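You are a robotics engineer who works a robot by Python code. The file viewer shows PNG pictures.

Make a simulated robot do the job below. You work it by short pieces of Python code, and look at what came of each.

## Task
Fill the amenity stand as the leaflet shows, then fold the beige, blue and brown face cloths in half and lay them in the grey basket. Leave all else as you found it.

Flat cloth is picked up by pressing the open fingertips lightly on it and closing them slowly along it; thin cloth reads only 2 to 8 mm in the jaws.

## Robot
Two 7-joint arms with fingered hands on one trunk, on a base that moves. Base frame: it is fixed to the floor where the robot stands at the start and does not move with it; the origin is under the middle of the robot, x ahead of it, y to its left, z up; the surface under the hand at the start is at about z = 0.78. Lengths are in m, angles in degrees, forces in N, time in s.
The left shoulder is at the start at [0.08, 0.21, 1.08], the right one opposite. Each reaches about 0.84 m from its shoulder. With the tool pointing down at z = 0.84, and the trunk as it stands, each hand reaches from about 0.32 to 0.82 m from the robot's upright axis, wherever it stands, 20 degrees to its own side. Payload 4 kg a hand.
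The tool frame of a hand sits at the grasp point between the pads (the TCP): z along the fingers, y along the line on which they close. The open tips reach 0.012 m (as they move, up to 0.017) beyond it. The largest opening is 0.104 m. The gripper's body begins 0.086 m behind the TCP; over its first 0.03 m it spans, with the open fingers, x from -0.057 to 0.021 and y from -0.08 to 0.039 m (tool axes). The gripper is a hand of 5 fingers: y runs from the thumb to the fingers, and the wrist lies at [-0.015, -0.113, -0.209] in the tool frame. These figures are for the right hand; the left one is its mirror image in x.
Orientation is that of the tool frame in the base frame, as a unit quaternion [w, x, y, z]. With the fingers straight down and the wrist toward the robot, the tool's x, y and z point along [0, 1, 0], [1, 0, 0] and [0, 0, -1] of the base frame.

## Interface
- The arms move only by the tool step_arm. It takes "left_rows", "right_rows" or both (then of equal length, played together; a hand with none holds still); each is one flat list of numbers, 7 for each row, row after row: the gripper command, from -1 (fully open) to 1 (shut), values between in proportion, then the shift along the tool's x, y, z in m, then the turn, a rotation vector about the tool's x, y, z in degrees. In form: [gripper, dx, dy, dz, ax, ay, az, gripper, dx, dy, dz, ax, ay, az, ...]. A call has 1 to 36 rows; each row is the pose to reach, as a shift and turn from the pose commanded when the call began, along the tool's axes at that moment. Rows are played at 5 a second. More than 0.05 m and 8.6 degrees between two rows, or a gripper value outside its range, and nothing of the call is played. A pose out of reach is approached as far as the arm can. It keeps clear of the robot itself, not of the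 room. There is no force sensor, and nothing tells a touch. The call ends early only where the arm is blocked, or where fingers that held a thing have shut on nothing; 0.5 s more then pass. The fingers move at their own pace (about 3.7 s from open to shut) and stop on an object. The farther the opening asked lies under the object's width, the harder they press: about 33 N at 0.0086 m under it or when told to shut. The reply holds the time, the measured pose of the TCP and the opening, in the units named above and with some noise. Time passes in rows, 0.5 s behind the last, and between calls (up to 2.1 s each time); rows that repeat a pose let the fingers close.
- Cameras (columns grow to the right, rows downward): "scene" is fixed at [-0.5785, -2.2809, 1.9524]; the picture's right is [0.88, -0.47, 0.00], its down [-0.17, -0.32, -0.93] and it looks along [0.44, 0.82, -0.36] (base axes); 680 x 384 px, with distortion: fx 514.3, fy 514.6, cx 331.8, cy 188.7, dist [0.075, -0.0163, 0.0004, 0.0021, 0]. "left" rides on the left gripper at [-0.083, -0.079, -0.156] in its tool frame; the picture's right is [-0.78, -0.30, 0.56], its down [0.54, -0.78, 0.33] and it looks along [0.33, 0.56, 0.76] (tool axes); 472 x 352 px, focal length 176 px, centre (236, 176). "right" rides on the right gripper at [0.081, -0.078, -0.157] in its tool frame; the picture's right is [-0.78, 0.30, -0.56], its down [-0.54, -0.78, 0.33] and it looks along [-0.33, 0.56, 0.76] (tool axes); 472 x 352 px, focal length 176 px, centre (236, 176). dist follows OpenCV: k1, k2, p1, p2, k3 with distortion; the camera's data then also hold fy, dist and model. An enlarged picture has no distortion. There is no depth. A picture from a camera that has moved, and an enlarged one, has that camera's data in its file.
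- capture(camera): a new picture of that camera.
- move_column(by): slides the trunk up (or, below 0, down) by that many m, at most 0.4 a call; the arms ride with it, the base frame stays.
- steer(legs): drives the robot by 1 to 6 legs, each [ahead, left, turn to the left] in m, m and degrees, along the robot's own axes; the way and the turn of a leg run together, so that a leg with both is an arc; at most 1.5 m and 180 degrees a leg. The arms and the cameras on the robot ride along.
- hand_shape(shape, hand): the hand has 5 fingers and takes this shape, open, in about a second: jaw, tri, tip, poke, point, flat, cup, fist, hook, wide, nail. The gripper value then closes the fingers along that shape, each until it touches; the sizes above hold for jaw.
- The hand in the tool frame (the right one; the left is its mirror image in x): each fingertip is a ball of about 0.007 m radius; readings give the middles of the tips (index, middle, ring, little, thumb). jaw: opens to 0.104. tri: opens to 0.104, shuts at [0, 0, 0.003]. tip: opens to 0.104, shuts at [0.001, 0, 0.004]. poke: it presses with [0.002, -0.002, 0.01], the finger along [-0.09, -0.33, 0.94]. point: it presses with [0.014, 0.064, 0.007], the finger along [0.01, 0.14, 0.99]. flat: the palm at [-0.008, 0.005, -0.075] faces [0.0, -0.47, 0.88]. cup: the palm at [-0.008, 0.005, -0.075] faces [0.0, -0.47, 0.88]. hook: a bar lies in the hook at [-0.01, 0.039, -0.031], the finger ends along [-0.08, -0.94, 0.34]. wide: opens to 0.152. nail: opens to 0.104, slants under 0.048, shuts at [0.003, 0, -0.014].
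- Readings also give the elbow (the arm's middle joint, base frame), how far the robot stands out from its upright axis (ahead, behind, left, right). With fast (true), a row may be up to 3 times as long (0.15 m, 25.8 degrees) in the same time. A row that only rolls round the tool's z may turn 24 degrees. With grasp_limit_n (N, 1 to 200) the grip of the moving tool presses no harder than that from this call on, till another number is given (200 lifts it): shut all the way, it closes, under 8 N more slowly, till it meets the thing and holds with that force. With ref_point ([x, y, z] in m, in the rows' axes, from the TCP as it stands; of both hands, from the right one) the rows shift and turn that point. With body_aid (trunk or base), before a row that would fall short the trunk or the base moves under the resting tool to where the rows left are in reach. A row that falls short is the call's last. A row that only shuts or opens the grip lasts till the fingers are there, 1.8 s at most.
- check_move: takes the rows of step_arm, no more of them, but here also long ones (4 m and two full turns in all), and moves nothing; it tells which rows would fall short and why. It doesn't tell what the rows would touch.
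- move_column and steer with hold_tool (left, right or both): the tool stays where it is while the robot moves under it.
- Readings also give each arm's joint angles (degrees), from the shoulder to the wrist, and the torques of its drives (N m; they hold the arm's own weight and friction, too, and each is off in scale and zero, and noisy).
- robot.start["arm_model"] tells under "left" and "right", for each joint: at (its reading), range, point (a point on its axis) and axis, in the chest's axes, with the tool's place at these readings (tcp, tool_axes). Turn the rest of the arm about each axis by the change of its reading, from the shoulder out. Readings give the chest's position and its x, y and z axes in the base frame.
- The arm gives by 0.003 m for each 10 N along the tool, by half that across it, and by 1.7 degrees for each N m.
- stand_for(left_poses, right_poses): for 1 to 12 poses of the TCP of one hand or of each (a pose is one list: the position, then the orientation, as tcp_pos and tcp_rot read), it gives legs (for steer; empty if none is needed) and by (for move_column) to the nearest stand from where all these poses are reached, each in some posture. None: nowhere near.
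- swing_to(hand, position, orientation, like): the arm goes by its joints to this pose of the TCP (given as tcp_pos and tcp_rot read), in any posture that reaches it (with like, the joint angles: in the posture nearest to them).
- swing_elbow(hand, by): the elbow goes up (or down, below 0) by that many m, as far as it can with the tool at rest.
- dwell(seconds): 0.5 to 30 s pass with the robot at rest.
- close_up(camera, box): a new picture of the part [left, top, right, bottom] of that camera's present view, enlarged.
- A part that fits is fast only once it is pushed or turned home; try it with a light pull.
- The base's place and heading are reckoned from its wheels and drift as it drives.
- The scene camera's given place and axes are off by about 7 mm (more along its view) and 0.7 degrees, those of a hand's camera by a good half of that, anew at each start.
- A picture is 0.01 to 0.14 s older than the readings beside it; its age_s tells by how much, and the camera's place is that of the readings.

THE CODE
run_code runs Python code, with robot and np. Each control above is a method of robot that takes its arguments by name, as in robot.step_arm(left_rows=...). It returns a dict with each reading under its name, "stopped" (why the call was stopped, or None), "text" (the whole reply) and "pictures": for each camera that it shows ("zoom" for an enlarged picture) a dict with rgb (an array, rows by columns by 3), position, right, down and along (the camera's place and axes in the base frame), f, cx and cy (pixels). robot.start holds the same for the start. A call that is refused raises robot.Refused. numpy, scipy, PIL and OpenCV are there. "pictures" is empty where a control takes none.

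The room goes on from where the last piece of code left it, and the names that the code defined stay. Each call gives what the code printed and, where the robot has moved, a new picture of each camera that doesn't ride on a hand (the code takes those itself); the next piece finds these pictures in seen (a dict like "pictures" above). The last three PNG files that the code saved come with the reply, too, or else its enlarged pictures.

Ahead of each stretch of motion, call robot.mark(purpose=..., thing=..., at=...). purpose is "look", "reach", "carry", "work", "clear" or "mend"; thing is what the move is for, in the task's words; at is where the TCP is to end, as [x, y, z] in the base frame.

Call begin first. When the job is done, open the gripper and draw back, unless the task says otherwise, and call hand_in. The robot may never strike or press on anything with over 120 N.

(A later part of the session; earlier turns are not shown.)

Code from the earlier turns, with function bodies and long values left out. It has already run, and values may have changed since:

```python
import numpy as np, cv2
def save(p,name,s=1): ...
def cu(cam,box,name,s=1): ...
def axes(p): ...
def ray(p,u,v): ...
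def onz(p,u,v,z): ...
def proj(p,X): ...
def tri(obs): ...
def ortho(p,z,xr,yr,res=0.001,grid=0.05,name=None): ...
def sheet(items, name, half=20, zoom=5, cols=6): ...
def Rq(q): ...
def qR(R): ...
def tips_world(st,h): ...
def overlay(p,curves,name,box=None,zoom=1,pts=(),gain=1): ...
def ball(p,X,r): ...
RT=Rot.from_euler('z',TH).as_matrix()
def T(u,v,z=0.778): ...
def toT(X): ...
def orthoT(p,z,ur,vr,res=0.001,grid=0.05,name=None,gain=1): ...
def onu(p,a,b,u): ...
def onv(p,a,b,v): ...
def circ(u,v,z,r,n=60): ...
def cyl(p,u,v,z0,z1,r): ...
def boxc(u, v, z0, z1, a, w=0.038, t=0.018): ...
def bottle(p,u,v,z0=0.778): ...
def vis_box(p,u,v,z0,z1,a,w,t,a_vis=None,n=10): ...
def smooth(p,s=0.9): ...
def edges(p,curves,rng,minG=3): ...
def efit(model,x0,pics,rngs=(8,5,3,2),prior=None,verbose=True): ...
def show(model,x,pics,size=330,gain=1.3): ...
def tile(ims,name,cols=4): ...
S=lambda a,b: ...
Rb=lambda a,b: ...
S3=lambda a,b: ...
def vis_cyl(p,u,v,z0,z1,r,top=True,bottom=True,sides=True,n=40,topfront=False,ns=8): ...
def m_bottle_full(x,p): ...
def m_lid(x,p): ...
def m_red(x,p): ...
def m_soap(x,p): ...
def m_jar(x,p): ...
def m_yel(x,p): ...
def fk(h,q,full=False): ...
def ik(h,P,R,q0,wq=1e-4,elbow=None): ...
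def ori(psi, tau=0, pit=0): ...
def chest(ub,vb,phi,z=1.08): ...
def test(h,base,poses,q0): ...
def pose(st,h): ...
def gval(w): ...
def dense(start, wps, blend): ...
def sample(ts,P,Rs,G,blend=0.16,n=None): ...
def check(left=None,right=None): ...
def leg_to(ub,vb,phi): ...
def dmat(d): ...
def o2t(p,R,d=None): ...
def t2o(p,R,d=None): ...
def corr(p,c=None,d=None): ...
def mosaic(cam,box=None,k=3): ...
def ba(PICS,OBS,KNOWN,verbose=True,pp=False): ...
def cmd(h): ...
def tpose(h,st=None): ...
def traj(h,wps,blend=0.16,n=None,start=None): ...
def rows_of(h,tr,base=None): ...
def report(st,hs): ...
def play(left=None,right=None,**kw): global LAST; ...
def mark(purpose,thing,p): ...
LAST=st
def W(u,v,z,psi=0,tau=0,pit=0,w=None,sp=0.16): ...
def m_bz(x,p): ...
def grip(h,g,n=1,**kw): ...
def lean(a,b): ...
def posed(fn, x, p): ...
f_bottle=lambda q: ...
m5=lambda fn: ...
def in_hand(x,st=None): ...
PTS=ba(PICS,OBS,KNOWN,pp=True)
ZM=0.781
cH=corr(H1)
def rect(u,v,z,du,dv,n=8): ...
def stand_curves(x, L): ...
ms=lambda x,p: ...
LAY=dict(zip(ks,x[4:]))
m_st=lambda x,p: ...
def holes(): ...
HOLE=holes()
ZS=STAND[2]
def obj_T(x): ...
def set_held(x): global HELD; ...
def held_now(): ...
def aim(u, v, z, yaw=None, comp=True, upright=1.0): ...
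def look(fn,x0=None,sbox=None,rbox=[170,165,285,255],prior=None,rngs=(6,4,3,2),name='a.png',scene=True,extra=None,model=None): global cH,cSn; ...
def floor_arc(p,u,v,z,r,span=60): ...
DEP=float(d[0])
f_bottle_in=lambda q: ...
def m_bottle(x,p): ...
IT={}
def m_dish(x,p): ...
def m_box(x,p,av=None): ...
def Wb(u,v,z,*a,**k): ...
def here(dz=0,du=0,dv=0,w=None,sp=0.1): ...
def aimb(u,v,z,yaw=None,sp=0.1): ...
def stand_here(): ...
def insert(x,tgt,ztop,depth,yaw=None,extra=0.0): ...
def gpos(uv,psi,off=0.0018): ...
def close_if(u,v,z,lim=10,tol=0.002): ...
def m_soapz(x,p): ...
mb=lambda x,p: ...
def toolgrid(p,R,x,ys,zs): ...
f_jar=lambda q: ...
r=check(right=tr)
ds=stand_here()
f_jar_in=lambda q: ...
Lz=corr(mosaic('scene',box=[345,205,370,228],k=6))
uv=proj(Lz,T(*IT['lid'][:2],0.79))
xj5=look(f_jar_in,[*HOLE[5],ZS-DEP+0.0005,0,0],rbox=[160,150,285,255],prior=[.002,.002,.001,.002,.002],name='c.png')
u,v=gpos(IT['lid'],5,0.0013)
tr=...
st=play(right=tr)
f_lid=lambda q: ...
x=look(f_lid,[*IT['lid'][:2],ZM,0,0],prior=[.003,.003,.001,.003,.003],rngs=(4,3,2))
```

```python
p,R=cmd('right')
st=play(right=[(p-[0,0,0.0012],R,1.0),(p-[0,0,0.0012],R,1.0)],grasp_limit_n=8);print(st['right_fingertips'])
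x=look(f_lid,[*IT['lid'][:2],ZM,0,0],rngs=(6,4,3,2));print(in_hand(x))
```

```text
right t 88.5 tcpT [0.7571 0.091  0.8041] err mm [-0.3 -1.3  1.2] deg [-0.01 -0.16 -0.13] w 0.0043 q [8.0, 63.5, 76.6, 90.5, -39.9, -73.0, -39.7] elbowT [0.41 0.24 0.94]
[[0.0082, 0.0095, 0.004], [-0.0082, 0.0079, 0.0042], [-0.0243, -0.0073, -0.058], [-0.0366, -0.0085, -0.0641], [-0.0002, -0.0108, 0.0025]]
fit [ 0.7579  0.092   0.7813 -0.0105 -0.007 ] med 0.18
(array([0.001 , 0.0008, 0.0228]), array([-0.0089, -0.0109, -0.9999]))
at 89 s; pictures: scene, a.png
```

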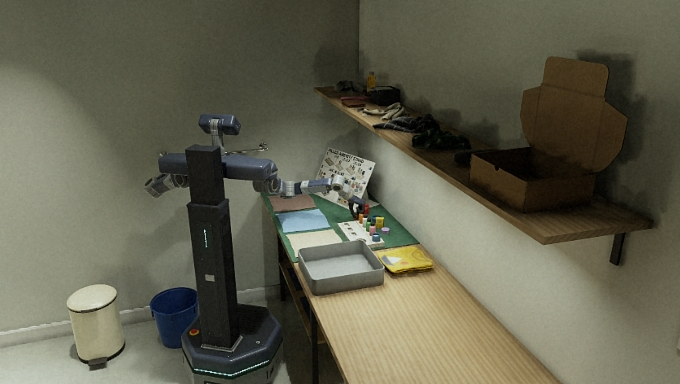

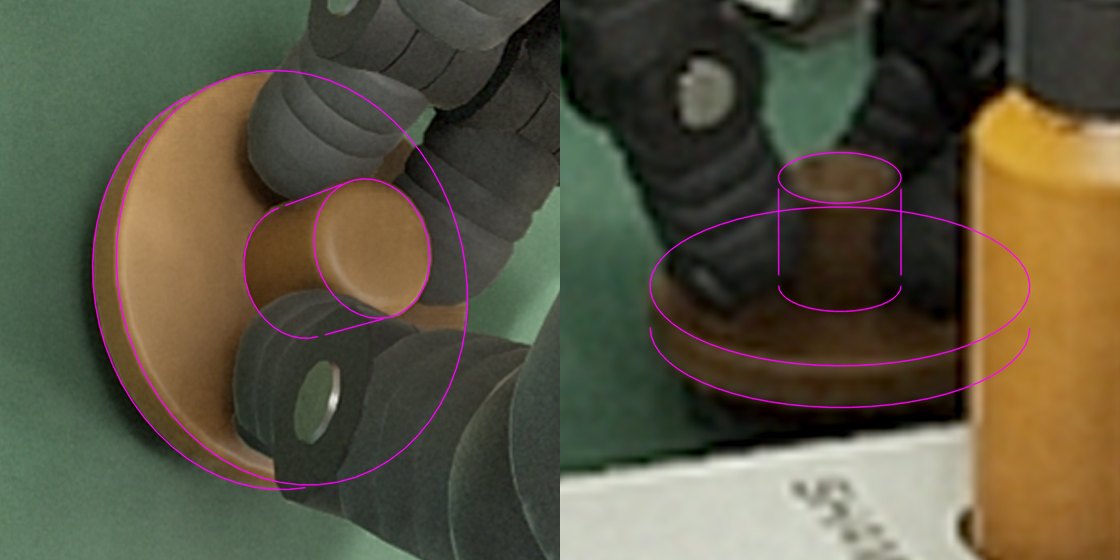

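```python
set_held([*x,5])
JT=xj5[2]+0.041;JC=xj5[:2]+0.041*xj5[3:5]
u,v=JC
mark('carry','jar lid',aim(u,v,JT-0.006,0)[0])
tr=traj('right',[here(0.03,sp=0.07),aimb(0.745,0.085,0.895,4,sp=0.14),aimb(0.745,v+0.005,0.895,0,sp=0.2),aimb(u,v,JT+0.025,0,sp=0.12),aimb(u,v,JT+0.003,0,sp=0.06)])
st=play(right=tr);print(st['right_fingertips'])
x=look(f_lid,extra=[circ(*JC,JT,0.021)],rngs=(6,4,3,2));print('off',x[:2]-JC,x[2]-JT)
f_jar_low=lambda q:vis_cyl(q,0,0,0.013,0.041,0.021,bottom=False,topfront=True)+vis_cyl(q,0,0,0,0.041,0.017,bottom=False,sides=False,topfront=True)
xj6=efit(m5(f_jar_low),xj5,[cH,cSn],rngs=(3,2),prior=[.002,.002,.0003,.001,.001]);tile(show(m5(f_jar_low),xj6,[cH,cSn],size=560),'b.png',2)
```

```text
right t 93.2 tcpT [ 0.7523 -0.2173  0.8587] err mm [ 0.5 -1.3 -0. ] deg [ 0.06  0.03 -0.2 ] w 0.0031 q [57.3, 78.0, 75.4, 73.3, -40.5, -85.7, -67.3] elbowT [0.55 0.05 1.01]
[[0.0095, 0.0106, 0.0041], [-0.0089, 0.0073, 0.0041], [-0.0253, -0.004, -0.0657], [-0.0373, -0.0058, -0.0703], [-0.0002, -0.01, 0.003]]
fit [ 0.7549 -0.216   0.8351 -0.0038 -0.0184] med 0.27
off [0.0025 0.0001] 0.0018799639202901064
fit [ 0.7528 -0.2161  0.7921 -0.0035 -0.0017] med 0.31
at 93 s; pictures: scene, a.png, b.png
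```

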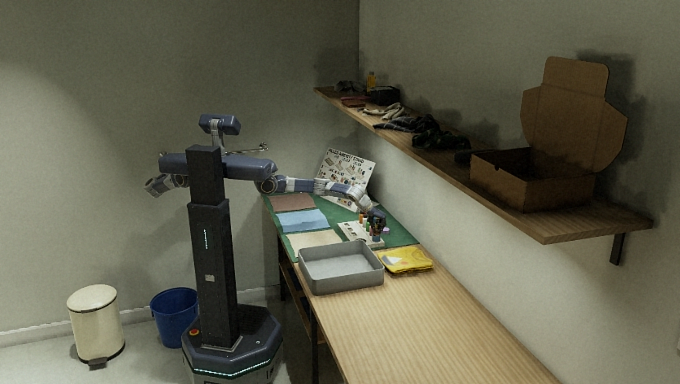

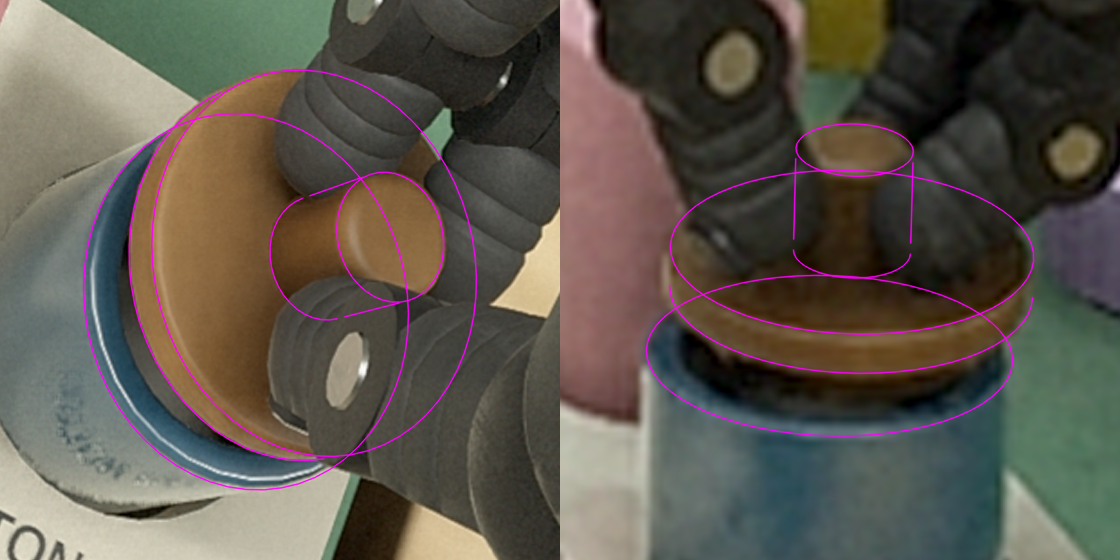

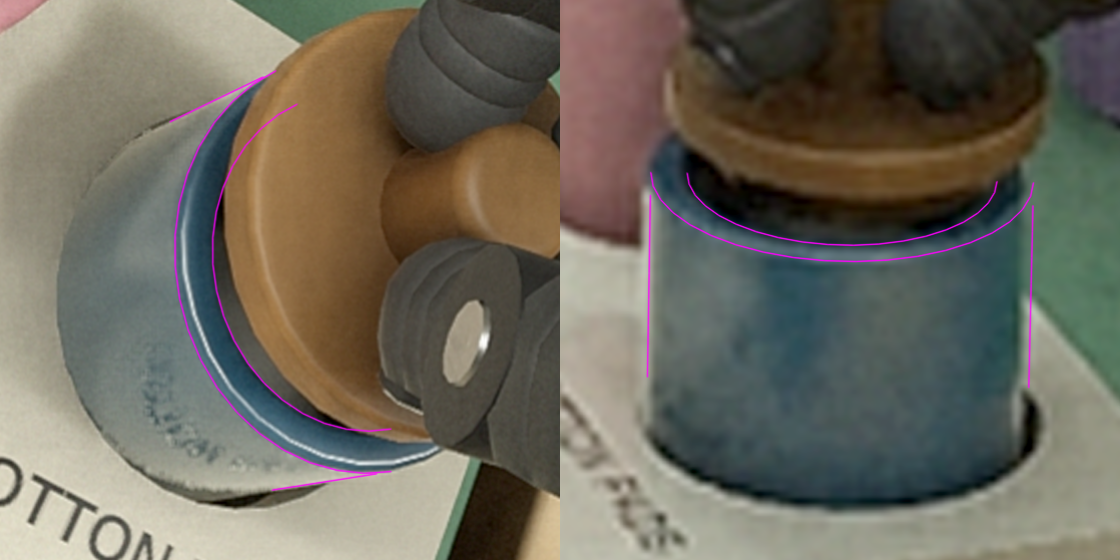

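```python
JC=xj6[:2]+0.041*xj6[3:5]
st=insert(x,JC,JT,0.006)
x=look(f_lid,extra=[circ(*JC,JT,0.021)],rngs=(6,4,3,2));print('off',x[:2]-JC,x[2]-JT,LAST['right_fingertips'])
```

```text
right t 94.8 tcpT [ 0.7498 -0.217   0.8513] err mm [ 0.1 -1.3  0.5] deg [ 0.13 -0.   -0.21] w 0.004 q [56.5, 76.8, 75.4, 74.1, -40.1, -85.0, -67.8] elbowT [0.55 0.05 1.01]
held [ 0.7523 -0.2161  0.8277  0.0013  0.0006  0.0046] off [-0.0004 -0.    ] -0.005552981367675458
fit [ 0.7515 -0.2153  0.8284  0.0355 -0.018 ] med 0.2
off [-0.0012  0.0008] -0.004889183241909345 [[0.0095, 0.0106, 0.0041], [-0.0089, 0.0073, 0.0041], [-0.0253, -0.004, -0.0657], [-0.0373, -0.0058, -0.0703], [-0.0002, -0.01, 0.003]]
at 95 s; pictures: scene, a.png
```

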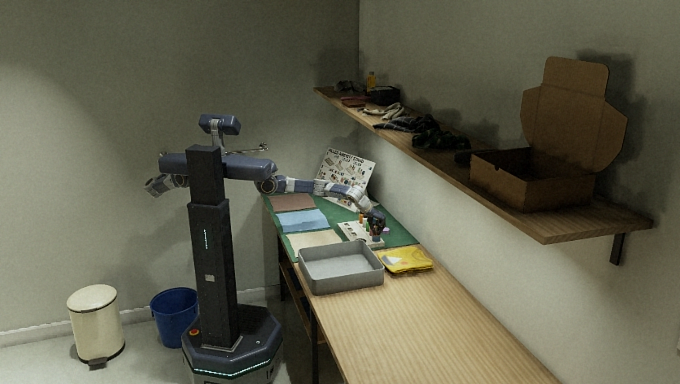

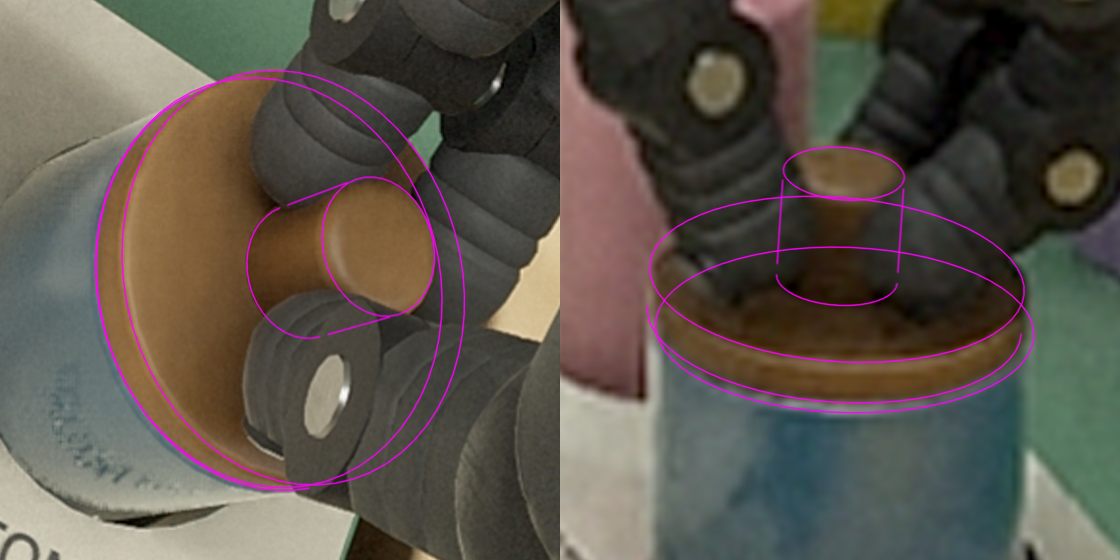

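```python
mark('clear','jar lid',cmd('right')[0]+[0,0,0.05])
p,R=cmd('right');st=play(right=[(p,R,gval(0.026))])
x=look(f_lid,extra=[circ(*JC,JT,0.021)],rngs=(4,3,2));print('off',x[:2]-JC,x[2]-JT)
def hand_spheres(w):
    yt=w/2+0.0075
    ch={'index':[(0.009,yt,0.004,0.008),(0.010,yt+0.011,-0.012,0.008),(0.011,0.042+0.35*(yt-0.016),-0.04,0.009),(0.011,0.028,-0.082,0.012)],
    'middle':[(-0.009,yt,0.004,0.008),(-0.009,yt+0.014,-0.009,0.008),(-0.009,0.048+0.4*(yt-0.0165),-0.036,0.009),(-0.009,0.03,-0.078,0.012)],
    'ring':[(-0.025,-0.007,-0.056,0.008),(-0.026,-0.003,-0.034,0.008),(-0.027,0.022,-0.029,0.009),(-0.028,0.028,-0.075,0.012)],
    'little':[(-0.036,-0.008,-0.062,0.008),(-0.04,-0.004,-0.046,0.008),(-0.043,0.018,-0.045,0.008),(-0.046,0.025,-0.085,0.012)],
    'thumb':[(0,-yt,0.003,0.009),(0,-yt-0.008,-0.018,0.01),(0,-0.04-0.2*yt,-0.055,0.013),(0,-0.045,-0.085,0.016)],
    'body':[(-0.035,0.0,-0.1,0.022),(0.0,0.0,-0.1,0.022),(-0.015,-0.06,-0.14,0.042),(-0.015,-0.09,-0.175,0.045),(-0.015,-0.113,-0.209,0.06)],
    'cam':[(0.02,-0.08,-0.165,0.01),(0.085,-0.085,-0.166,0.021)]}
    N=[];Sx=[]
    for k,c in ch.items():
        c=np.array(c)
        for i in range(len(c)-1):
            for s in np.linspace(0,1,4): Sx.append(c[i]*(1-s)+c[i+1]*s);N.append('%s%d'%(k,i))
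    return N,np.array(Sx)
LB,LC,LT=toT(PTS['leaf_bl']),toT(PTS['leaf_c']),toT(PTS['leaf_tl'])
def d_rect(P,o,a,b):
    la,lb=np.linalg.norm(a),np.linalg.norm(b);a=a/la;b=b/lb;q=P-o
    return np.linalg.norm(q-np.clip(q@a,0,la)[:,None]*a-np.clip(q@b,0,lb)[:,None]*b,axis=1)
def d_cyl(P,u,v,z1,r): return np.hypot(np.maximum(np.hypot(P[:,0]-u,P[:,1]-v)-r,0),np.maximum(P[:,2]-z1,0))
def d_box(P,u,v,z1,a,t=0.02,w=0.04):
    a=np.radians(a);q=P[:,:2]-[u,v];return np.linalg.norm(np.stack([np.maximum(np.abs(q@[np.cos(a),np.sin(a)])-t/2,0),np.maximum(np.abs(q@[-np.sin(a),np.cos(a)])-w/2,0),np.maximum(P[:,2]-z1,0)]),axis=0)
OBST={'wallL':lambda P:0.663-P[:,1],'wallB':lambda P:0.961-P[:,0],'leaflet':lambda P:d_rect(P,LB,LC-LB,LT-LB),
'rail':lambda P:np.linalg.norm(P-np.stack([np.clip(P[:,0],-0.24,0.372),np.full(len(P),0.593),np.full(len(P),1.077)],-1),axis=1)-0.008,
'stand':lambda P:d_box(P,0.706,-0.111,ZS,0,0.156,0.28),'mat':lambda P:P[:,2]-ZM,
'jar':lambda P:np.minimum(d_cyl(P,*JC,0.839,0.021),d_cyl(P,*JC,0.852,0.007)),
'basket':lambda P:d_box(P,0.497,-0.435,0.86,0,0.32,0.295),
'red':lambda P:d_box(P,*IT['red'][:2],0.835,IT['red'][2]),'yel':lambda P:d_box(P,*IT['yel'][:2],0.835,IT['yel'][2]),'blue':lambda P:d_box(P,*IT['blue'][:2],0.835,IT['blue'][2]),
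'dish':lambda P:d_cyl(P,*IT['dish'][:2],0.8025,0.028),'soap':lambda P:d_cyl(P,*IT['soap'][:2],0.798,0.022)}
for k in range(1,5): OBST['b%d'%k]=(lambda k:lambda P:np.minimum(d_cyl(P,*HOLE[k],0.852,0.015),d_cyl(P,*HOLE[k],0.871,0.011)))(k)
def clear(p,R,w,skip=(),n=4,pr=True):
    N,Sx=hand_spheres(w);P=toT(p+Sx[:,:3]@R.T);o=[]
    for k,f in OBST.items():
        if k in skip:continue
        d=f(P)-Sx[:,3];i=d.argmin();o.append((round(float(d[i])*1000,1),k,N[i]))
    o.sort()
    if pr:print(o[:n])
    return o
def clear_tr(tr,skip=(),n=4):
    best={}
    for i,(p,R,g) in enumerate(tr):
        for d,k,nm in clear(p,R,0.052*(1-g) if g<0.99 else LAST['right_grip_width'],skip,pr=False):
            if k not in best or d<best[k][0]:best[k]=(d,k,nm,i)
    o=sorted(best.values());print(o[:n]);return o[0][0]
for tau in(20,24,28):
    for pit in(5,10,15):
        print(tau,pit,end=' ');clear(T(*IT['blue'][:2],0.823),ori(-5,tau,pit),0.034,skip=['blue'],n=3)
print('place');clear(T(*HOLE[7],0.834),ori(0,24,10),0.034)
print('yel');clear(T(*IT['yel'][:2],0.823),ori(59,-10,0),0.034,skip=['yel']);print('red');clear(T(*IT['red'][:2],0.823),ori(88,-10,0),0.034,skip=['red'])
test('right',(0.0375,0.0603,59.1),[('blue',(0.5935,0.6065,0.823,-5,24,10)),('s1',(0.671,-0.003,0.834,0,24,10)),('yel',(0.841,-0.04,0.823,59,-10)),('yel',(0.841,-0.04,0.823,59,0)),('s2',(0.671,-0.061,0.834,0,-10)),('red',(0.8275,0.149,0.823,88,-12)),('red',(0.8275,0.149,0.823,88,0))],LAST['right_joint angles'])
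```

```text
right t 96.3 tcpT [ 0.7498 -0.2169  0.8514] err mm [ 0.1 -1.2  0.6] deg [ 0.13 -0.   -0.21] w 0.0263 q [56.5, 76.8, 75.4, 74.2, -40.1, -85.0, -67.8] elbowT [0.55 0.05 1.01]
fit [ 0.7513 -0.2149  0.8279  0.0122 -0.0107] med 0.27
off [-0.0014  0.0013] -0.005354790256008601
20 5 [(1.1, 'wallL', 'cam0'), (5.9, 'leaflet', 'middle1'), (28.2, 'mat', 'thumb0')]
20 10 [(-3.2, 'wallL', 'cam0'), (9.7, 'leaflet', 'middle1'), (26.2, 'mat', 'thumb0')]
20 15 [(-7.8, 'wallL', 'cam0'), (12.7, 'leaflet', 'middle1'), (24.3, 'mat', 'thumb0')]
24 5 [(5.1, 'leaflet', 'middle1'), (13.5, 'wallL', 'cam0'), (28.3, 'mat', 'thumb0')]
24 10 [(8.6, 'wallL', 'cam0'), (8.9, 'leaflet', 'middle1'), (26.4, 'mat', 'thumb0')]
24 15 [(3.3, 'wallL', 'cam0'), (11.7, 'leaflet', 'middle1'), (24.6, 'mat', 'thumb0')]
28 5 [(4.2, 'leaflet', 'middle1'), (26.0, 'wallL', 'cam0'), (28.1, 'mat', 'middle0')]
28 10 [(8.1, 'leaflet', 'middle1'), (20.5, 'wallL', 'cam0'), (26.6, 'mat', 'thumb0')]
28 15 [(10.8, 'leaflet', 'middle1'), (14.6, 'wallL', 'cam0'), (24.8, 'mat', 'thumb0')]
place
[(14.9, 'stand', 'thumb0'), (27.1, 'b1', 'middle1'), (27.2, 'b2', 'middle1'), (37.4, 'mat', 'thumb0')]
yel
[(23.8, 'soap', 'thumb0'), (24.5, 'dish', 'index0'), (28.5, 'mat', 'index0'), (33.5, 'b2', 'thumb2')]
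red
[(-5.8, 'leaflet', 'middle2'), (28.5, 'mat', 'index0'), (54.6, 'dish', 'thumb0'), (90.1, 'wallB', 'little2')]
blue     err 0.0000 [-24.  64.  38.  40. -72. -61.  83.] elbow [0.28 0.28 0.94] d 0.551
s1       err 0.0000 [ 31.  31.  63. 113.  15. -98. -22.] elbow [0.38 0.1  0.82] d 0.298
yel      err 0.0000 [ 61.  64.  34.  50.   5. -94. -85.] elbow [0.52 0.02 0.93] d 0.528
yel      err 0.0000 [ 67.  71.  34.  33.   4. -94. -80.] elbow [ 0.54 -0.01  0.97] d 0.563
s2       err 0.0000 [ 36.  34.  42. 111. -17. -97. -33.] elbow [0.4  0.09 0.82] d 0.307
red      err 0.0000 [ 44.  66.  36.  45.   5. -96. -95.] elbow [0.51 0.1  0.94] d 0.539
red      err 0.0000 [ 51.  76.  35.  21.   3. -95. -89.] elbow [0.54 0.07 0.99] d 0.582
at 96 s; pictures: scene, a.png
```

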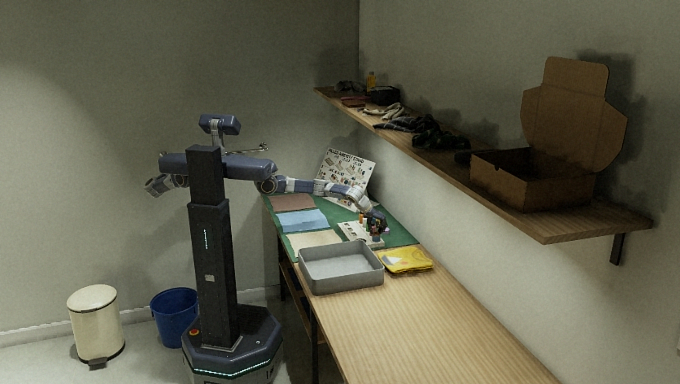

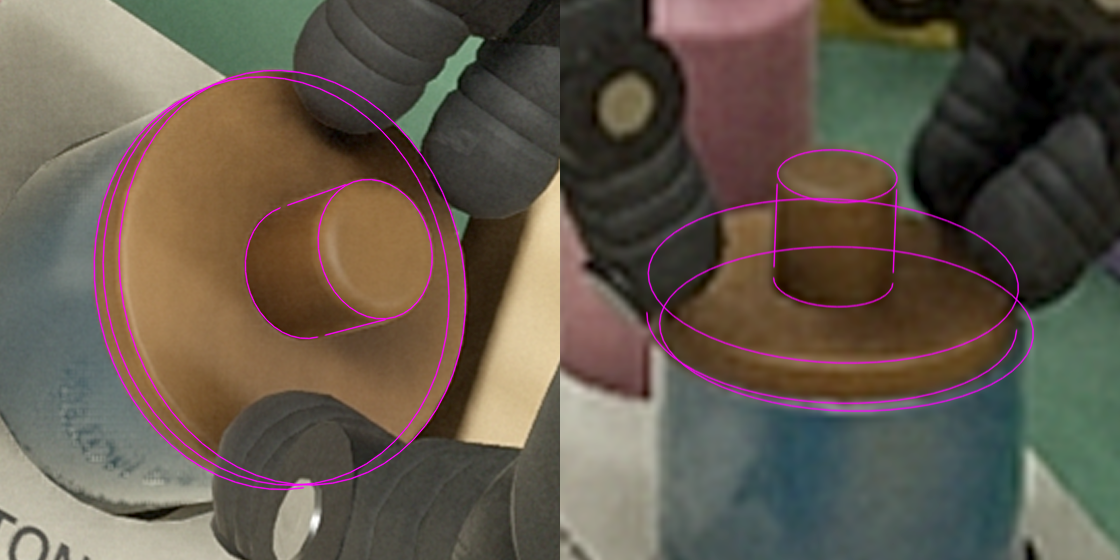

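```python
def chest_now():
    c=np.array(LAST['chest position']);A=np.array(LAST['chest axes']).T;return o2t(c,A)
def scan(h,p,R,q0=None,angs=range(-90,91,15),base=None,pr=True):
    C,Rc=base or chest_now();P=Rc.T@(p-C);Rt=Rc.T@R
    q=np.array(LAST[h+'_joint angles'] if q0 is None else q0,float);_,_,pts=fk(h,q,True)
    sh=pts[1];wr=P+Rt@np.array([-0.015 if h=='right' else 0.015,-0.113,-0.209]);a=wr-sh;d=np.linalg.norm(a);a/=d
    e1=np.array([0,0,-1.]);e1-=a*(a@e1);e1/=np.linalg.norm(e1);e2=np.cross([0,0,1.],a);e2/=np.linalg.norm(e2);r=np.sqrt(max(0.3007**2-d*d/4,0));out=[]
    for t in sorted(angs,reverse=(h=='right')):
        el=sh+a*d/2+r*(np.cos(np.radians(t))*e1+np.sin(np.radians(t))*e2)
        q,e,pts=ik(h,P,Rt,q,wq=1e-6,elbow=el);E=toT(C+Rc@pts[3]);out.append((t,q.copy(),E,e,np.linalg.norm(pts[3]-el)))
        if pr:print(t,q.round(),'elbow',E.round(2),'miss %.3f %.3f'%(e,out[-1][4]))
    return out
print('now');o=scan('right',*cmd('right'),angs=range(15,91,15))
print('slot1');o=scan('right',T(*HOLE[7],0.834),ori(0,25,10))
for tau,pit in((0,10),(0,15),(-8,12),(-8,18)):
    print('red',tau,pit,end=' ');clear(T(*IT['red'][:2],0.823),ori(88,tau,pit),0.034,skip=['red'],n=3)
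for tau,pit in((0,0),(0,10),(10,10)):
    print('red across',tau,pit,end=' ');clear(T(*IT['red'][:2],0.823),ori(-2,tau,pit),0.054,skip=['red'],n=3)
```

```text
now
90 [ 54.  88.  91.  75. -54. -76. -76.] elbow [0.56 0.06 1.07] miss 0.000 0.000
75 [ 55.  79.  79.  75. -43. -83. -70.] elbow [0.55 0.06 1.02] miss 0.000 0.000
60 [ 58.  71.  66.  75. -32. -88. -62.] elbow [0.54 0.04 0.97] miss 0.000 0.000
45 [ 63.  63.  53.  75. -20. -92. -54.] elbow [0.52 0.02 0.93] miss 0.000 0.000
30 [ 70.  56.  37.  75.  -8. -95. -45.] elbow [ 0.5  -0.02  0.9 ] miss 0.000 0.000
15 [ 80.  52.  19.  75.   5. -95. -36.] elbow [ 0.47 -0.06  0.88] miss 0.000 0.000
slot1
90 [ 25.  81. 103. 113. -26. -94. -72.] elbow [0.5  0.2  1.04] miss 0.000 0.000
75 [ 23.  69.  95. 113. -17. -99. -60.] elbow [0.47 0.2  0.97] miss 0.000 0.000
60 [  23.   56.   87.  113.   -6. -101.  -48.] elbow [0.45 0.18 0.91] miss 0.000 0.000
45 [  25.   44.   78.  113.    5. -101.  -35.] elbow [0.42 0.15 0.86] miss 0.000 0.000
30 [ 31.  32.  64. 113.  15. -99. -23.] elbow [0.39 0.11 0.82] miss 0.000 0.000
15 [ 48.  22.  41. 113.  25. -95. -11.] elbow [0.35 0.05 0.8 ] miss 0.000 0.000
0 [ 83.  18.  -0. 113.  34. -89.  -0.] elbow [ 0.33 -0.01  0.79] miss 0.000 0.000
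-15 [105.  19. -26. 113.  38. -84.   6.] elbow [ 0.31 -0.05  0.79] miss 0.000 0.029
-30 [105.  19. -26. 113.  38. -84.   6.] elbow [ 0.31 -0.05  0.79] miss 0.000 0.097
-45 [105.  19. -26. 113.  38. -84.   6.] elbow [ 0.31 -0.05  0.79] miss 0.000 0.163
-60 [105.  19. -26. 113.  38. -84.   6.] elbow [ 0.31 -0.05  0.79] miss 0.000 0.226
-75 [105.  19. -26. 113.  38. -84.   6.] elbow [ 0.31 -0.05  0.79] miss 0.000 0.286
-90 [105.  19. -26. 113.  38. -84.   6.] elbow [ 0.31 -0.05  0.79] miss 0.000 0.340
red 0 10 [(0.3, 'leaflet', 'index1'), (25.8, 'mat', 'thumb0'), (51.1, 'dish', 'thumb0')]
red 0 15 [(3.1, 'leaflet', 'index1'), (23.8, 'mat', 'thumb0'), (48.7, 'dish', 'thumb0')]
red -8 12 [(-2.1, 'leaflet', 'middle1'), (25.0, 'mat', 'thumb0'), (50.6, 'dish', 'thumb0')]
red -8 18 [(2.0, 'leaflet', 'middle1'), (22.7, 'mat', 'thumb0'), (47.6, 'dish', 'thumb1')]
red across 0 0 [(25.4, 'leaflet', 'thumb0'), (30.0, 'mat', 'index0'), (63.5, 'dish', 'ring1')]
red across 0 10 [(24.0, 'leaflet', 'thumb0'), (24.1, 'mat', 'thumb0'), (65.7, 'dish', 'middle0')]
red across 10 10 [(22.5, 'leaflet', 'thumb0'), (24.2, 'mat', 'thumb0'), (59.3, 'dish', 'ring1')]
at 96 s; pictures: none, as the robot has not moved
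```

```python
u,v=IT['blue'][:2]+np.array([-0.0005,-0.002])
mark('reach','blue dental kit box',T(u,v,0.823))
tr=traj('right',[here(0.05,sp=0.1),W(0.66,0.0,0.925,0,8,4,w=0.036,sp=0.2),W(0.585,0.45,0.905,-3,24,10,sp=0.22),Wb(u-0.003,v-0.008,0.875,-5,26,11,sp=0.15),Wb(u,v,0.853,-5,26,11,sp=0.08)])
tr2=traj('right',[Wb(u,v,0.823,-5,26,11,sp=0.07)],start=tr[-1],blend=0.12)
print(len(tr));m=clear_tr(tr[2:]+tr2,skip=['blue']);r=check(right=tr+tr2)
assert 'every row is in reach' in r['text'] and m>5
st=play(right=tr)
def boxfn(yaw0):
    def md(x,p):
        o,Ro=obj_T(x);A=Ro@RT.T;q={'position':A.T@(np.array(p['position'])-o)}
        o0,R0=obj_T(md.x0);A0=R0@RT.T;q0={'position':A0.T@(np.array(p['position'])-o0)}
        return [c@A.T+o for c in vis_box(q0,0,0,md.z0,0.054,0,0.04,0.02,n=14) if md.keep(c)]
    md.z0=0;md.keep=lambda c:True
    return md
def look_box(x0,z0=0,**k):
    md=boxfn(0);md.x0=np.array(x0);md.z0=z0
    if z0>0: md.keep=lambda c:not np.allclose(c[:,2],z0)
    return look(None,x0,model=md,**k)
x=look_box([*IT['blue'][:2],ZM,0,0,IT['blue'][2]],prior=[.003,.003,.001,.003,.003,3],rbox=[150,150,285,265]);print(x[:2]-IT['blue'][:2])
save(cH,'b.png',1.3);save(cSn,'c.png',2)
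```

```text
29
[(8.2, 'leaflet', 'middle1', 31), (14.6, 'wallL', 'cam0', 26), (14.9, 'jar', 'index0', 0), (21.5, 'b4', 'index0', 2)]
every row is in reach
right fingertips at the last pose, as now bent (base frame): [[0.724, 0.474, 0.827], [0.719, 0.459, 0.819], [0.673, 0.433, 0.862], [0.666, 0.42, 0.862], [0.684, 0.481, 0.817]]
right t 103.2 tcpT [0.5932 0.6046 0.8533] err mm [ 0.1 -0.8  0.7] deg [ 0.12  0.16 -0.24] w 0.0346 q [-32.5, 70.5, 61.3, 47.3, -90.1, -53.6, 77.4] elbowT [0.23 0.3  0.97]
fit [ 0.5942  0.6059  0.7808 -0.0013  0.0003 -4.7897] med 0.27
[ 0.0007 -0.0006]
at 103 s; pictures: scene, a.png, b.png, c.png
```

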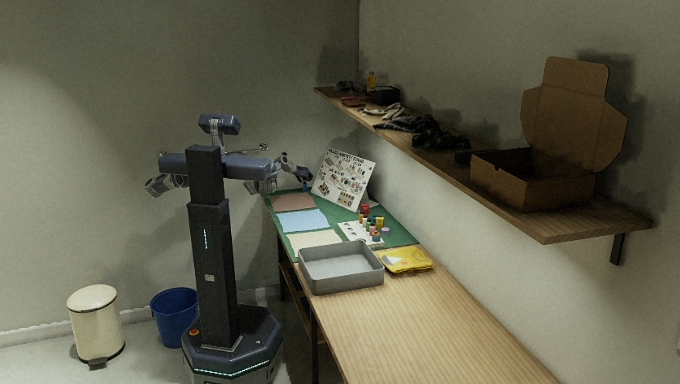

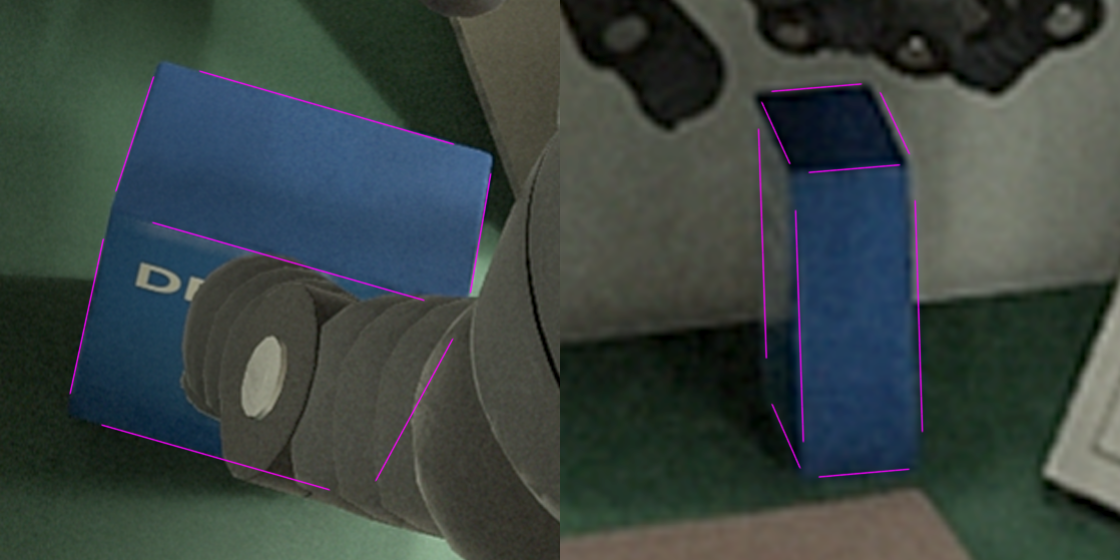

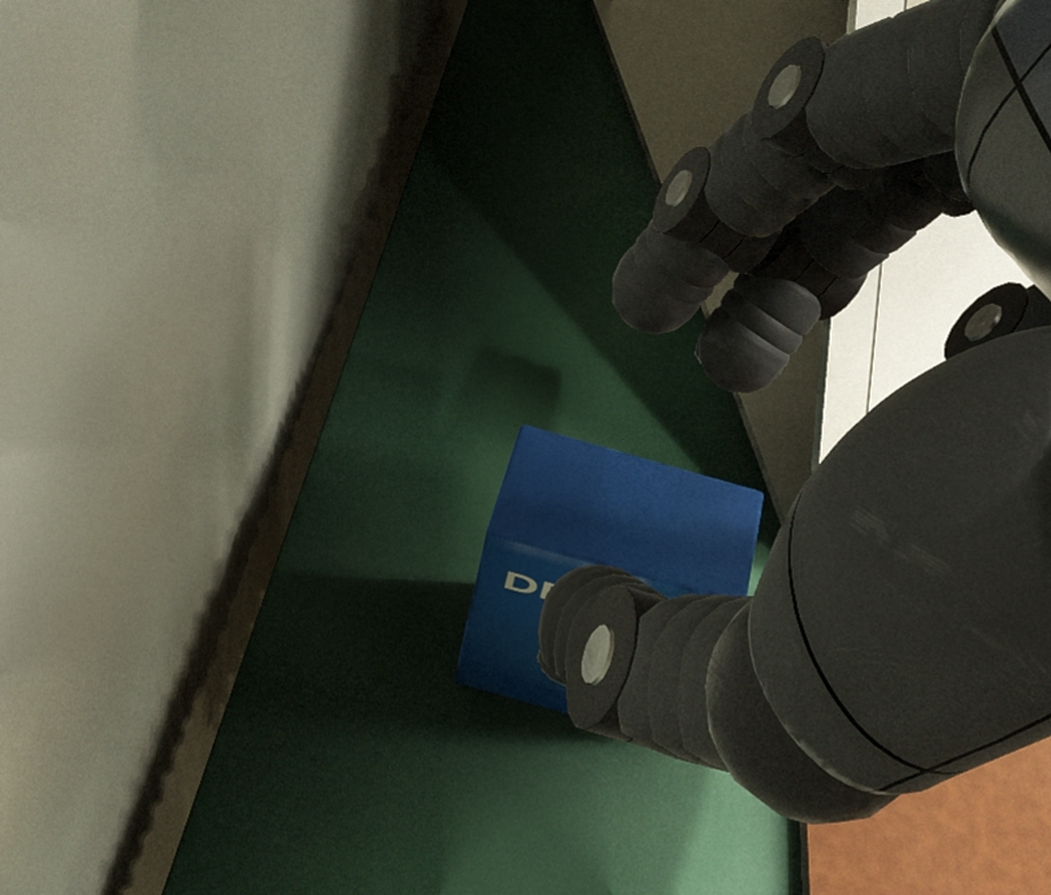

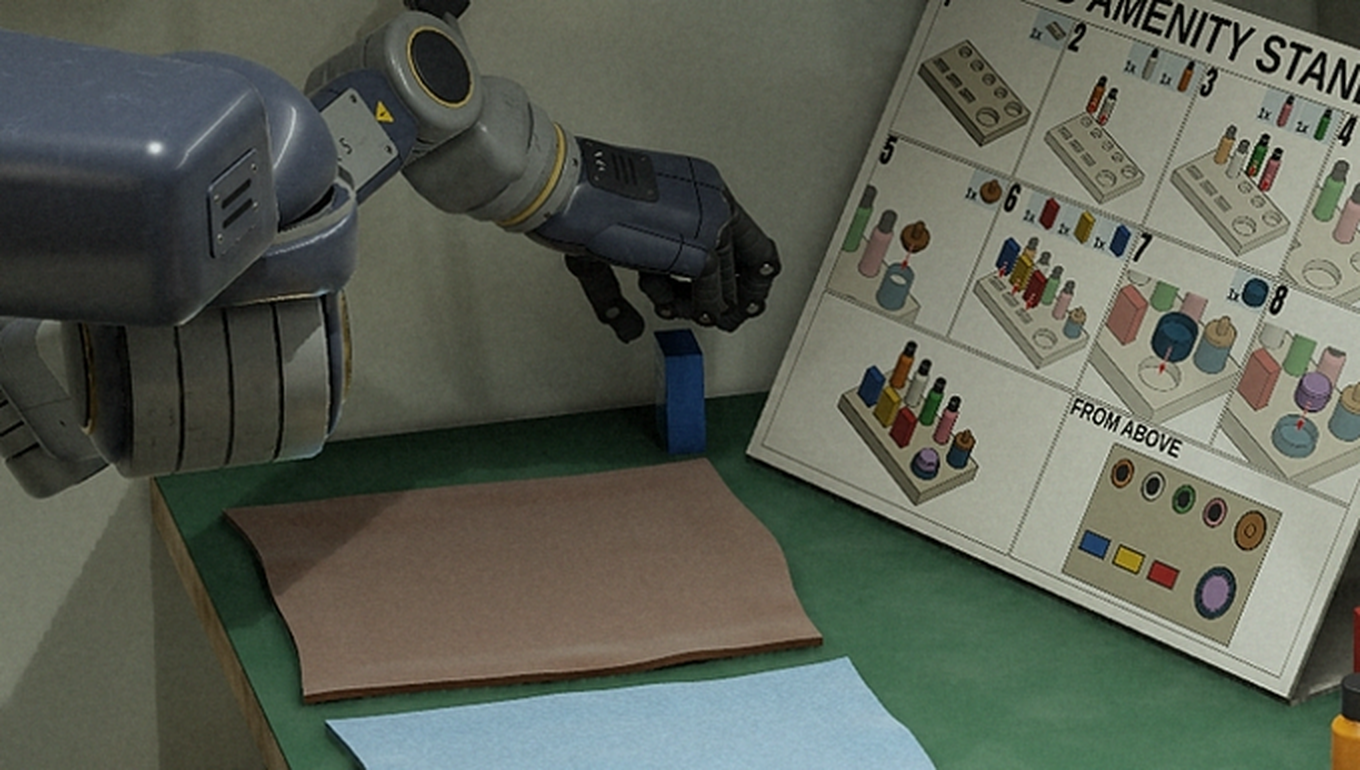

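```python
IT['blue']=np.array([x[0],x[1],x[5]])
u,v=IT['blue'][:2]+np.array([-0.0005,-0.002])
st=play(right=traj('right',[Wb(u,v,0.823,-4.8,26,11,sp=0.06)],blend=0.12))
close_if(u,v,0.823)
x=look_box([*IT['blue'][:2],ZM,0,0,IT['blue'][2]],rbox=[150,150,285,265]);print(in_hand(x))
save(cH,'b.png',1.3)
```

```text
right t 104.7 tcpT [0.5935 0.6043 0.8231] err mm [-0.2 -0.5  0.5] deg [ 0.09  0.04 -0.05] w 0.0346 q [-31.6, 67.5, 60.7, 45.5, -89.7, -51.7, 80.7] elbowT [0.24 0.29 0.96]
e [-0.0002  0.0004  0.0001]
right t 106.4 tcpT [0.5936 0.6042 0.8235] err mm [-0.1 -0.6  0.9] deg [0.06 0.02 0.1 ] w 0.0149 q [-31.6, 67.5, 60.7, 45.5, -89.7, -51.7, 80.7] elbowT [0.24 0.29 0.96]
[[0.0088, 0.0145, 0.0042], [-0.009, 0.0138, 0.0037], [-0.0248, -0.0066, -0.0608], [-0.0357, -0.0076, -0.0652], [-0.0002, -0.0152, 0.0026]]
fit [ 0.595   0.6054  0.7805  0.0046  0.0224 -9.1652] med 0.2
(array([-0.0177, -0.0062,  0.0388]), array([ 0.4592,  0.1705, -0.8718]))
at 106 s; pictures: scene, a.png, b.png
```

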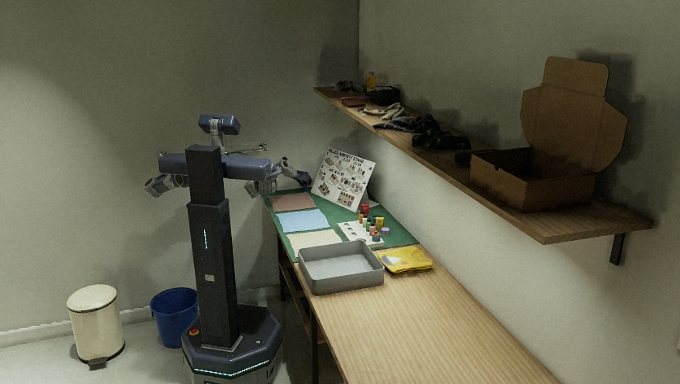

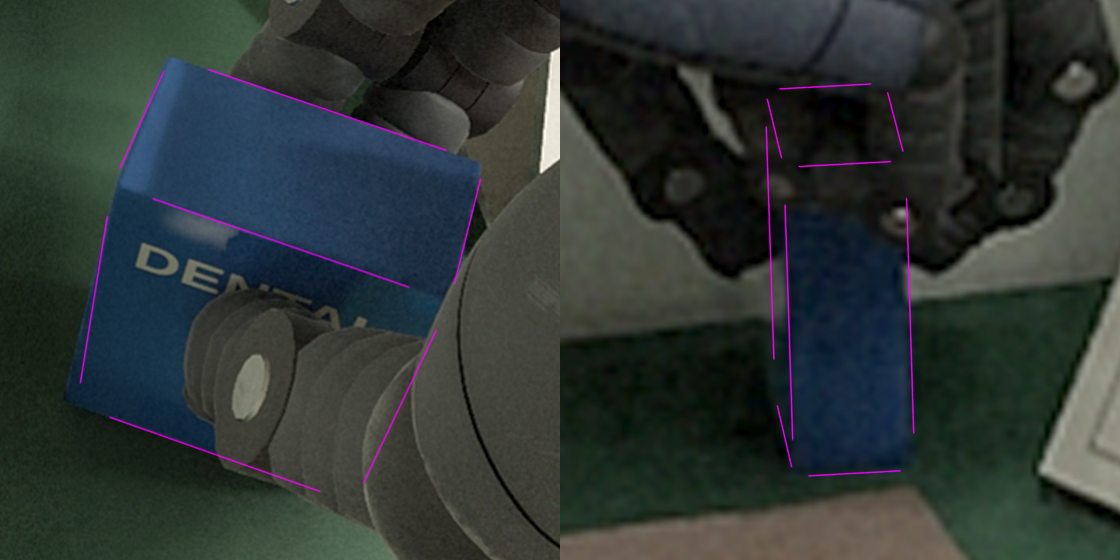

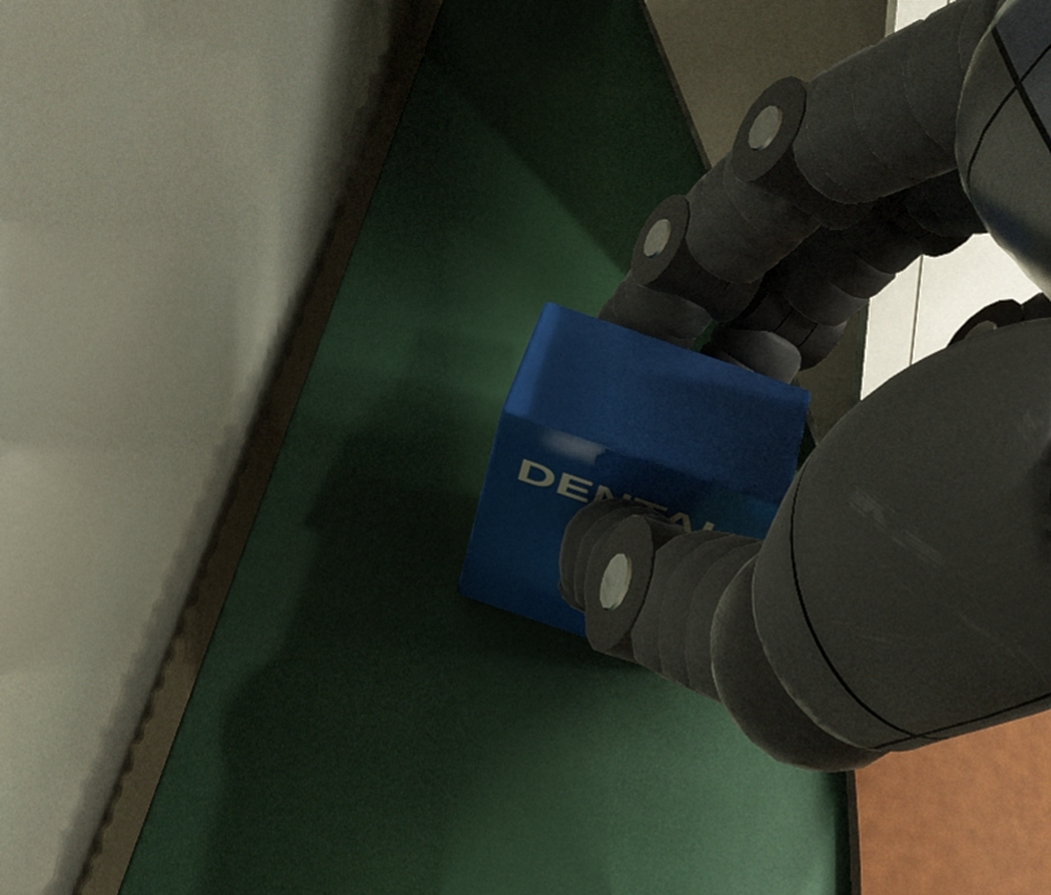

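```python
md=boxfn(0);md.x0=np.array([0.595,0.6062,ZM,0,0,-8])
x=efit(md,md.x0,[cH],rngs=(8,6,4,3,2),prior=[.003,.003,.0003,.02,.02,3]);tile(show(md,x,[cH,cSn],size=500),'b.png',2)
set_held(x)
u,v=HOLE[7]
mark('carry','blue dental kit box',aim(u,v,ZS-DEP,0)[0])
tr=traj('right',[here(0.035,-0.004,-0.006,sp=0.08),aimb(0.575,0.46,0.855,-6,sp=0.18),aimb(0.645,0.06,0.86,0,sp=0.22),aimb(u,v,ZS+0.03,0,sp=0.14),aimb(u,v,ZS+0.005,0,sp=0.06)])
print(len(tr));m=clear_tr(tr,skip=['blue']);r=check(right=tr);assert 'every row is in reach' in r['text'] and m>5
st=play(right=tr);print(st['right_fingertips'])
def slot(k): return rect(*HOLE[k],ZS,LAY['st'],LAY['sw'])
x=look_box(held_now(),extra=slot(7),rbox=[150,150,285,265]);ds=stand_here();print('off',x[:2]-HOLE[7]-ds,'stand',ds,x[2]-ZS)
```

```text
fit [ 0.5953  0.6078  0.7806 -0.0037 -0.023  -7.3728] med 0.08
24
[(13.8, 'leaflet', 'middle1', 0), (15.7, 'wallL', 'cam0', 0), (28.3, 'mat', 'thumb0', 0), (33.3, 'stand', 'thumb0', 23)]
every row is in reach
right fingertips at the last pose, as now bent (base frame): [[0.671, -0.135, 0.854], [0.668, -0.151, 0.847], [0.629, -0.185, 0.894], [0.625, -0.196, 0.894], [0.641, -0.136, 0.846]]
right t 112.1 tcpT [ 0.67   -0.0059  0.8513] err mm [ 0.  -0.8  0.2] deg [ 0.03 -0.07  0.03] w 0.0146 q [25.9, 60.3, 85.8, 112.7, -9.2, -105.2, -51.5] elbowT [0.46 0.18 0.93]
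[[0.0081, 0.0142, 0.0034], [-0.0093, 0.014, 0.0035], [-0.0244, -0.0038, -0.0653], [-0.0373, -0.0054, -0.0708], [-0.0003, -0.0164, 0.0033]]
fit [ 0.6714 -0.003   0.8082 -0.0186 -0.0104  0.0416] med 0.25
off [ 0.0006 -0.0002] stand [-0.0002  0.0006] 0.004711702269314055
at 112 s; pictures: scene, b.png, a.png
```

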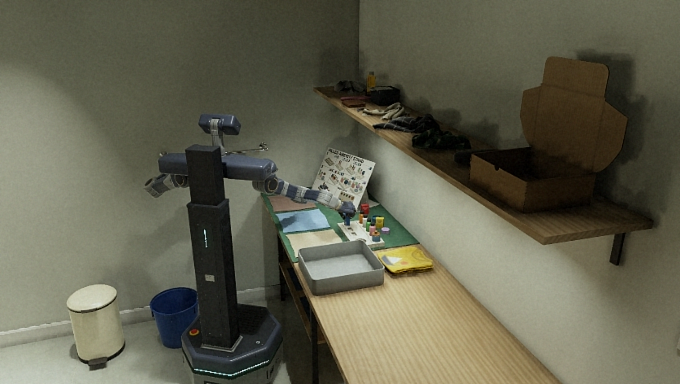

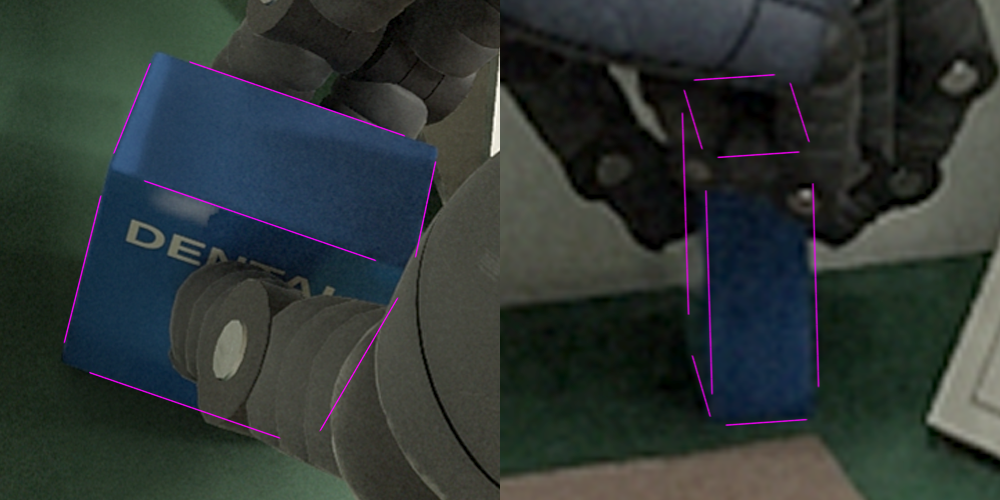

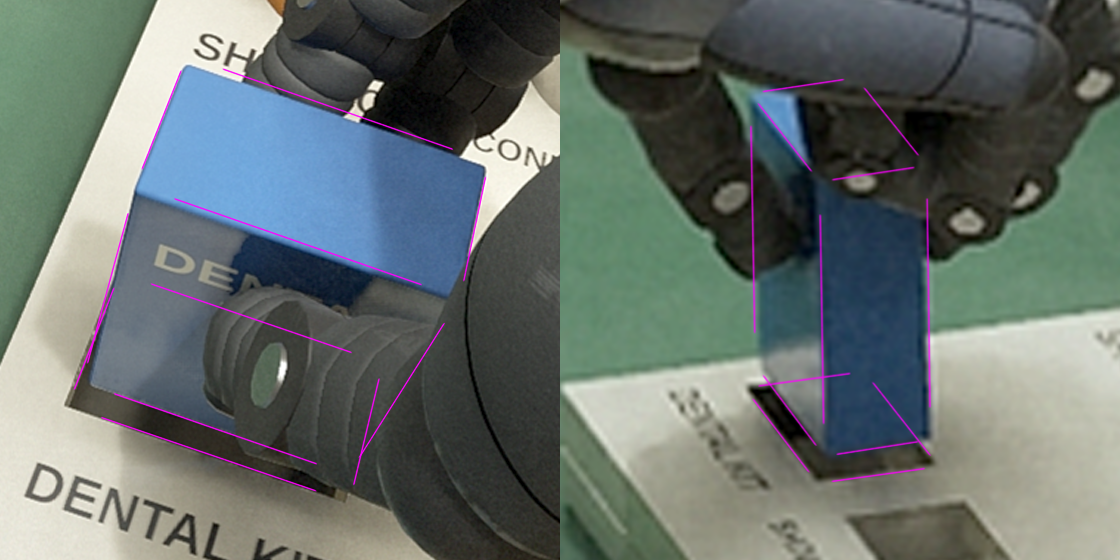

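```python
def score(md,x,pics):
    s=0
    for p in pics:
        cv=md(x,p);E=edges(p,cv,2.0);r=((proj(p,np.vstack(cv))-E[0])*E[1]).sum(1);s+=(E[2]*np.exp(-0.5*(r/0.7)**2)).sum()
    return s
def multi(md,x0,pics,n=10,sd=(.001,.001,.0005,.02,.02,1.5),prior=(.003,.003,.002,.05,.05,3),seed=0):
    rs=np.random.RandomState(seed);x0=np.array(x0);k=len(x0);out=[]
    for i in range(n):
        x=efit(md,x0+(i>0)*rs.randn(k)*np.array(sd[:k]),pics,rngs=(8,5,3,2),prior=prior[:k],verbose=False);out.append((score(md,x,pics),x))
    out.sort(key=lambda a:-a[0])
    for s,x in out[:3]:print(round(s,1),x.round(4))
    return out[0][1]
md=boxfn(0);md.x0=x.copy()
x=multi(md,x,[cH,cSn]);tile(show(lambda x,p:md(x,p)+slot(7),x,[cH,cSn],size=600),'a.png',2);print('off',x[:2]-HOLE[7]-ds)
```

```text
128.5 [ 0.6715 -0.0029  0.8081 -0.0322 -0.0122  0.015 ]
128.5 [ 0.6716 -0.0041  0.808  -0.032   0.0117 -0.3912]
128.4 [ 0.6716 -0.0029  0.808  -0.0323 -0.0107 -0.0015]
off [ 0.0007 -0.0001]
at 112 s; pictures: a.png
```

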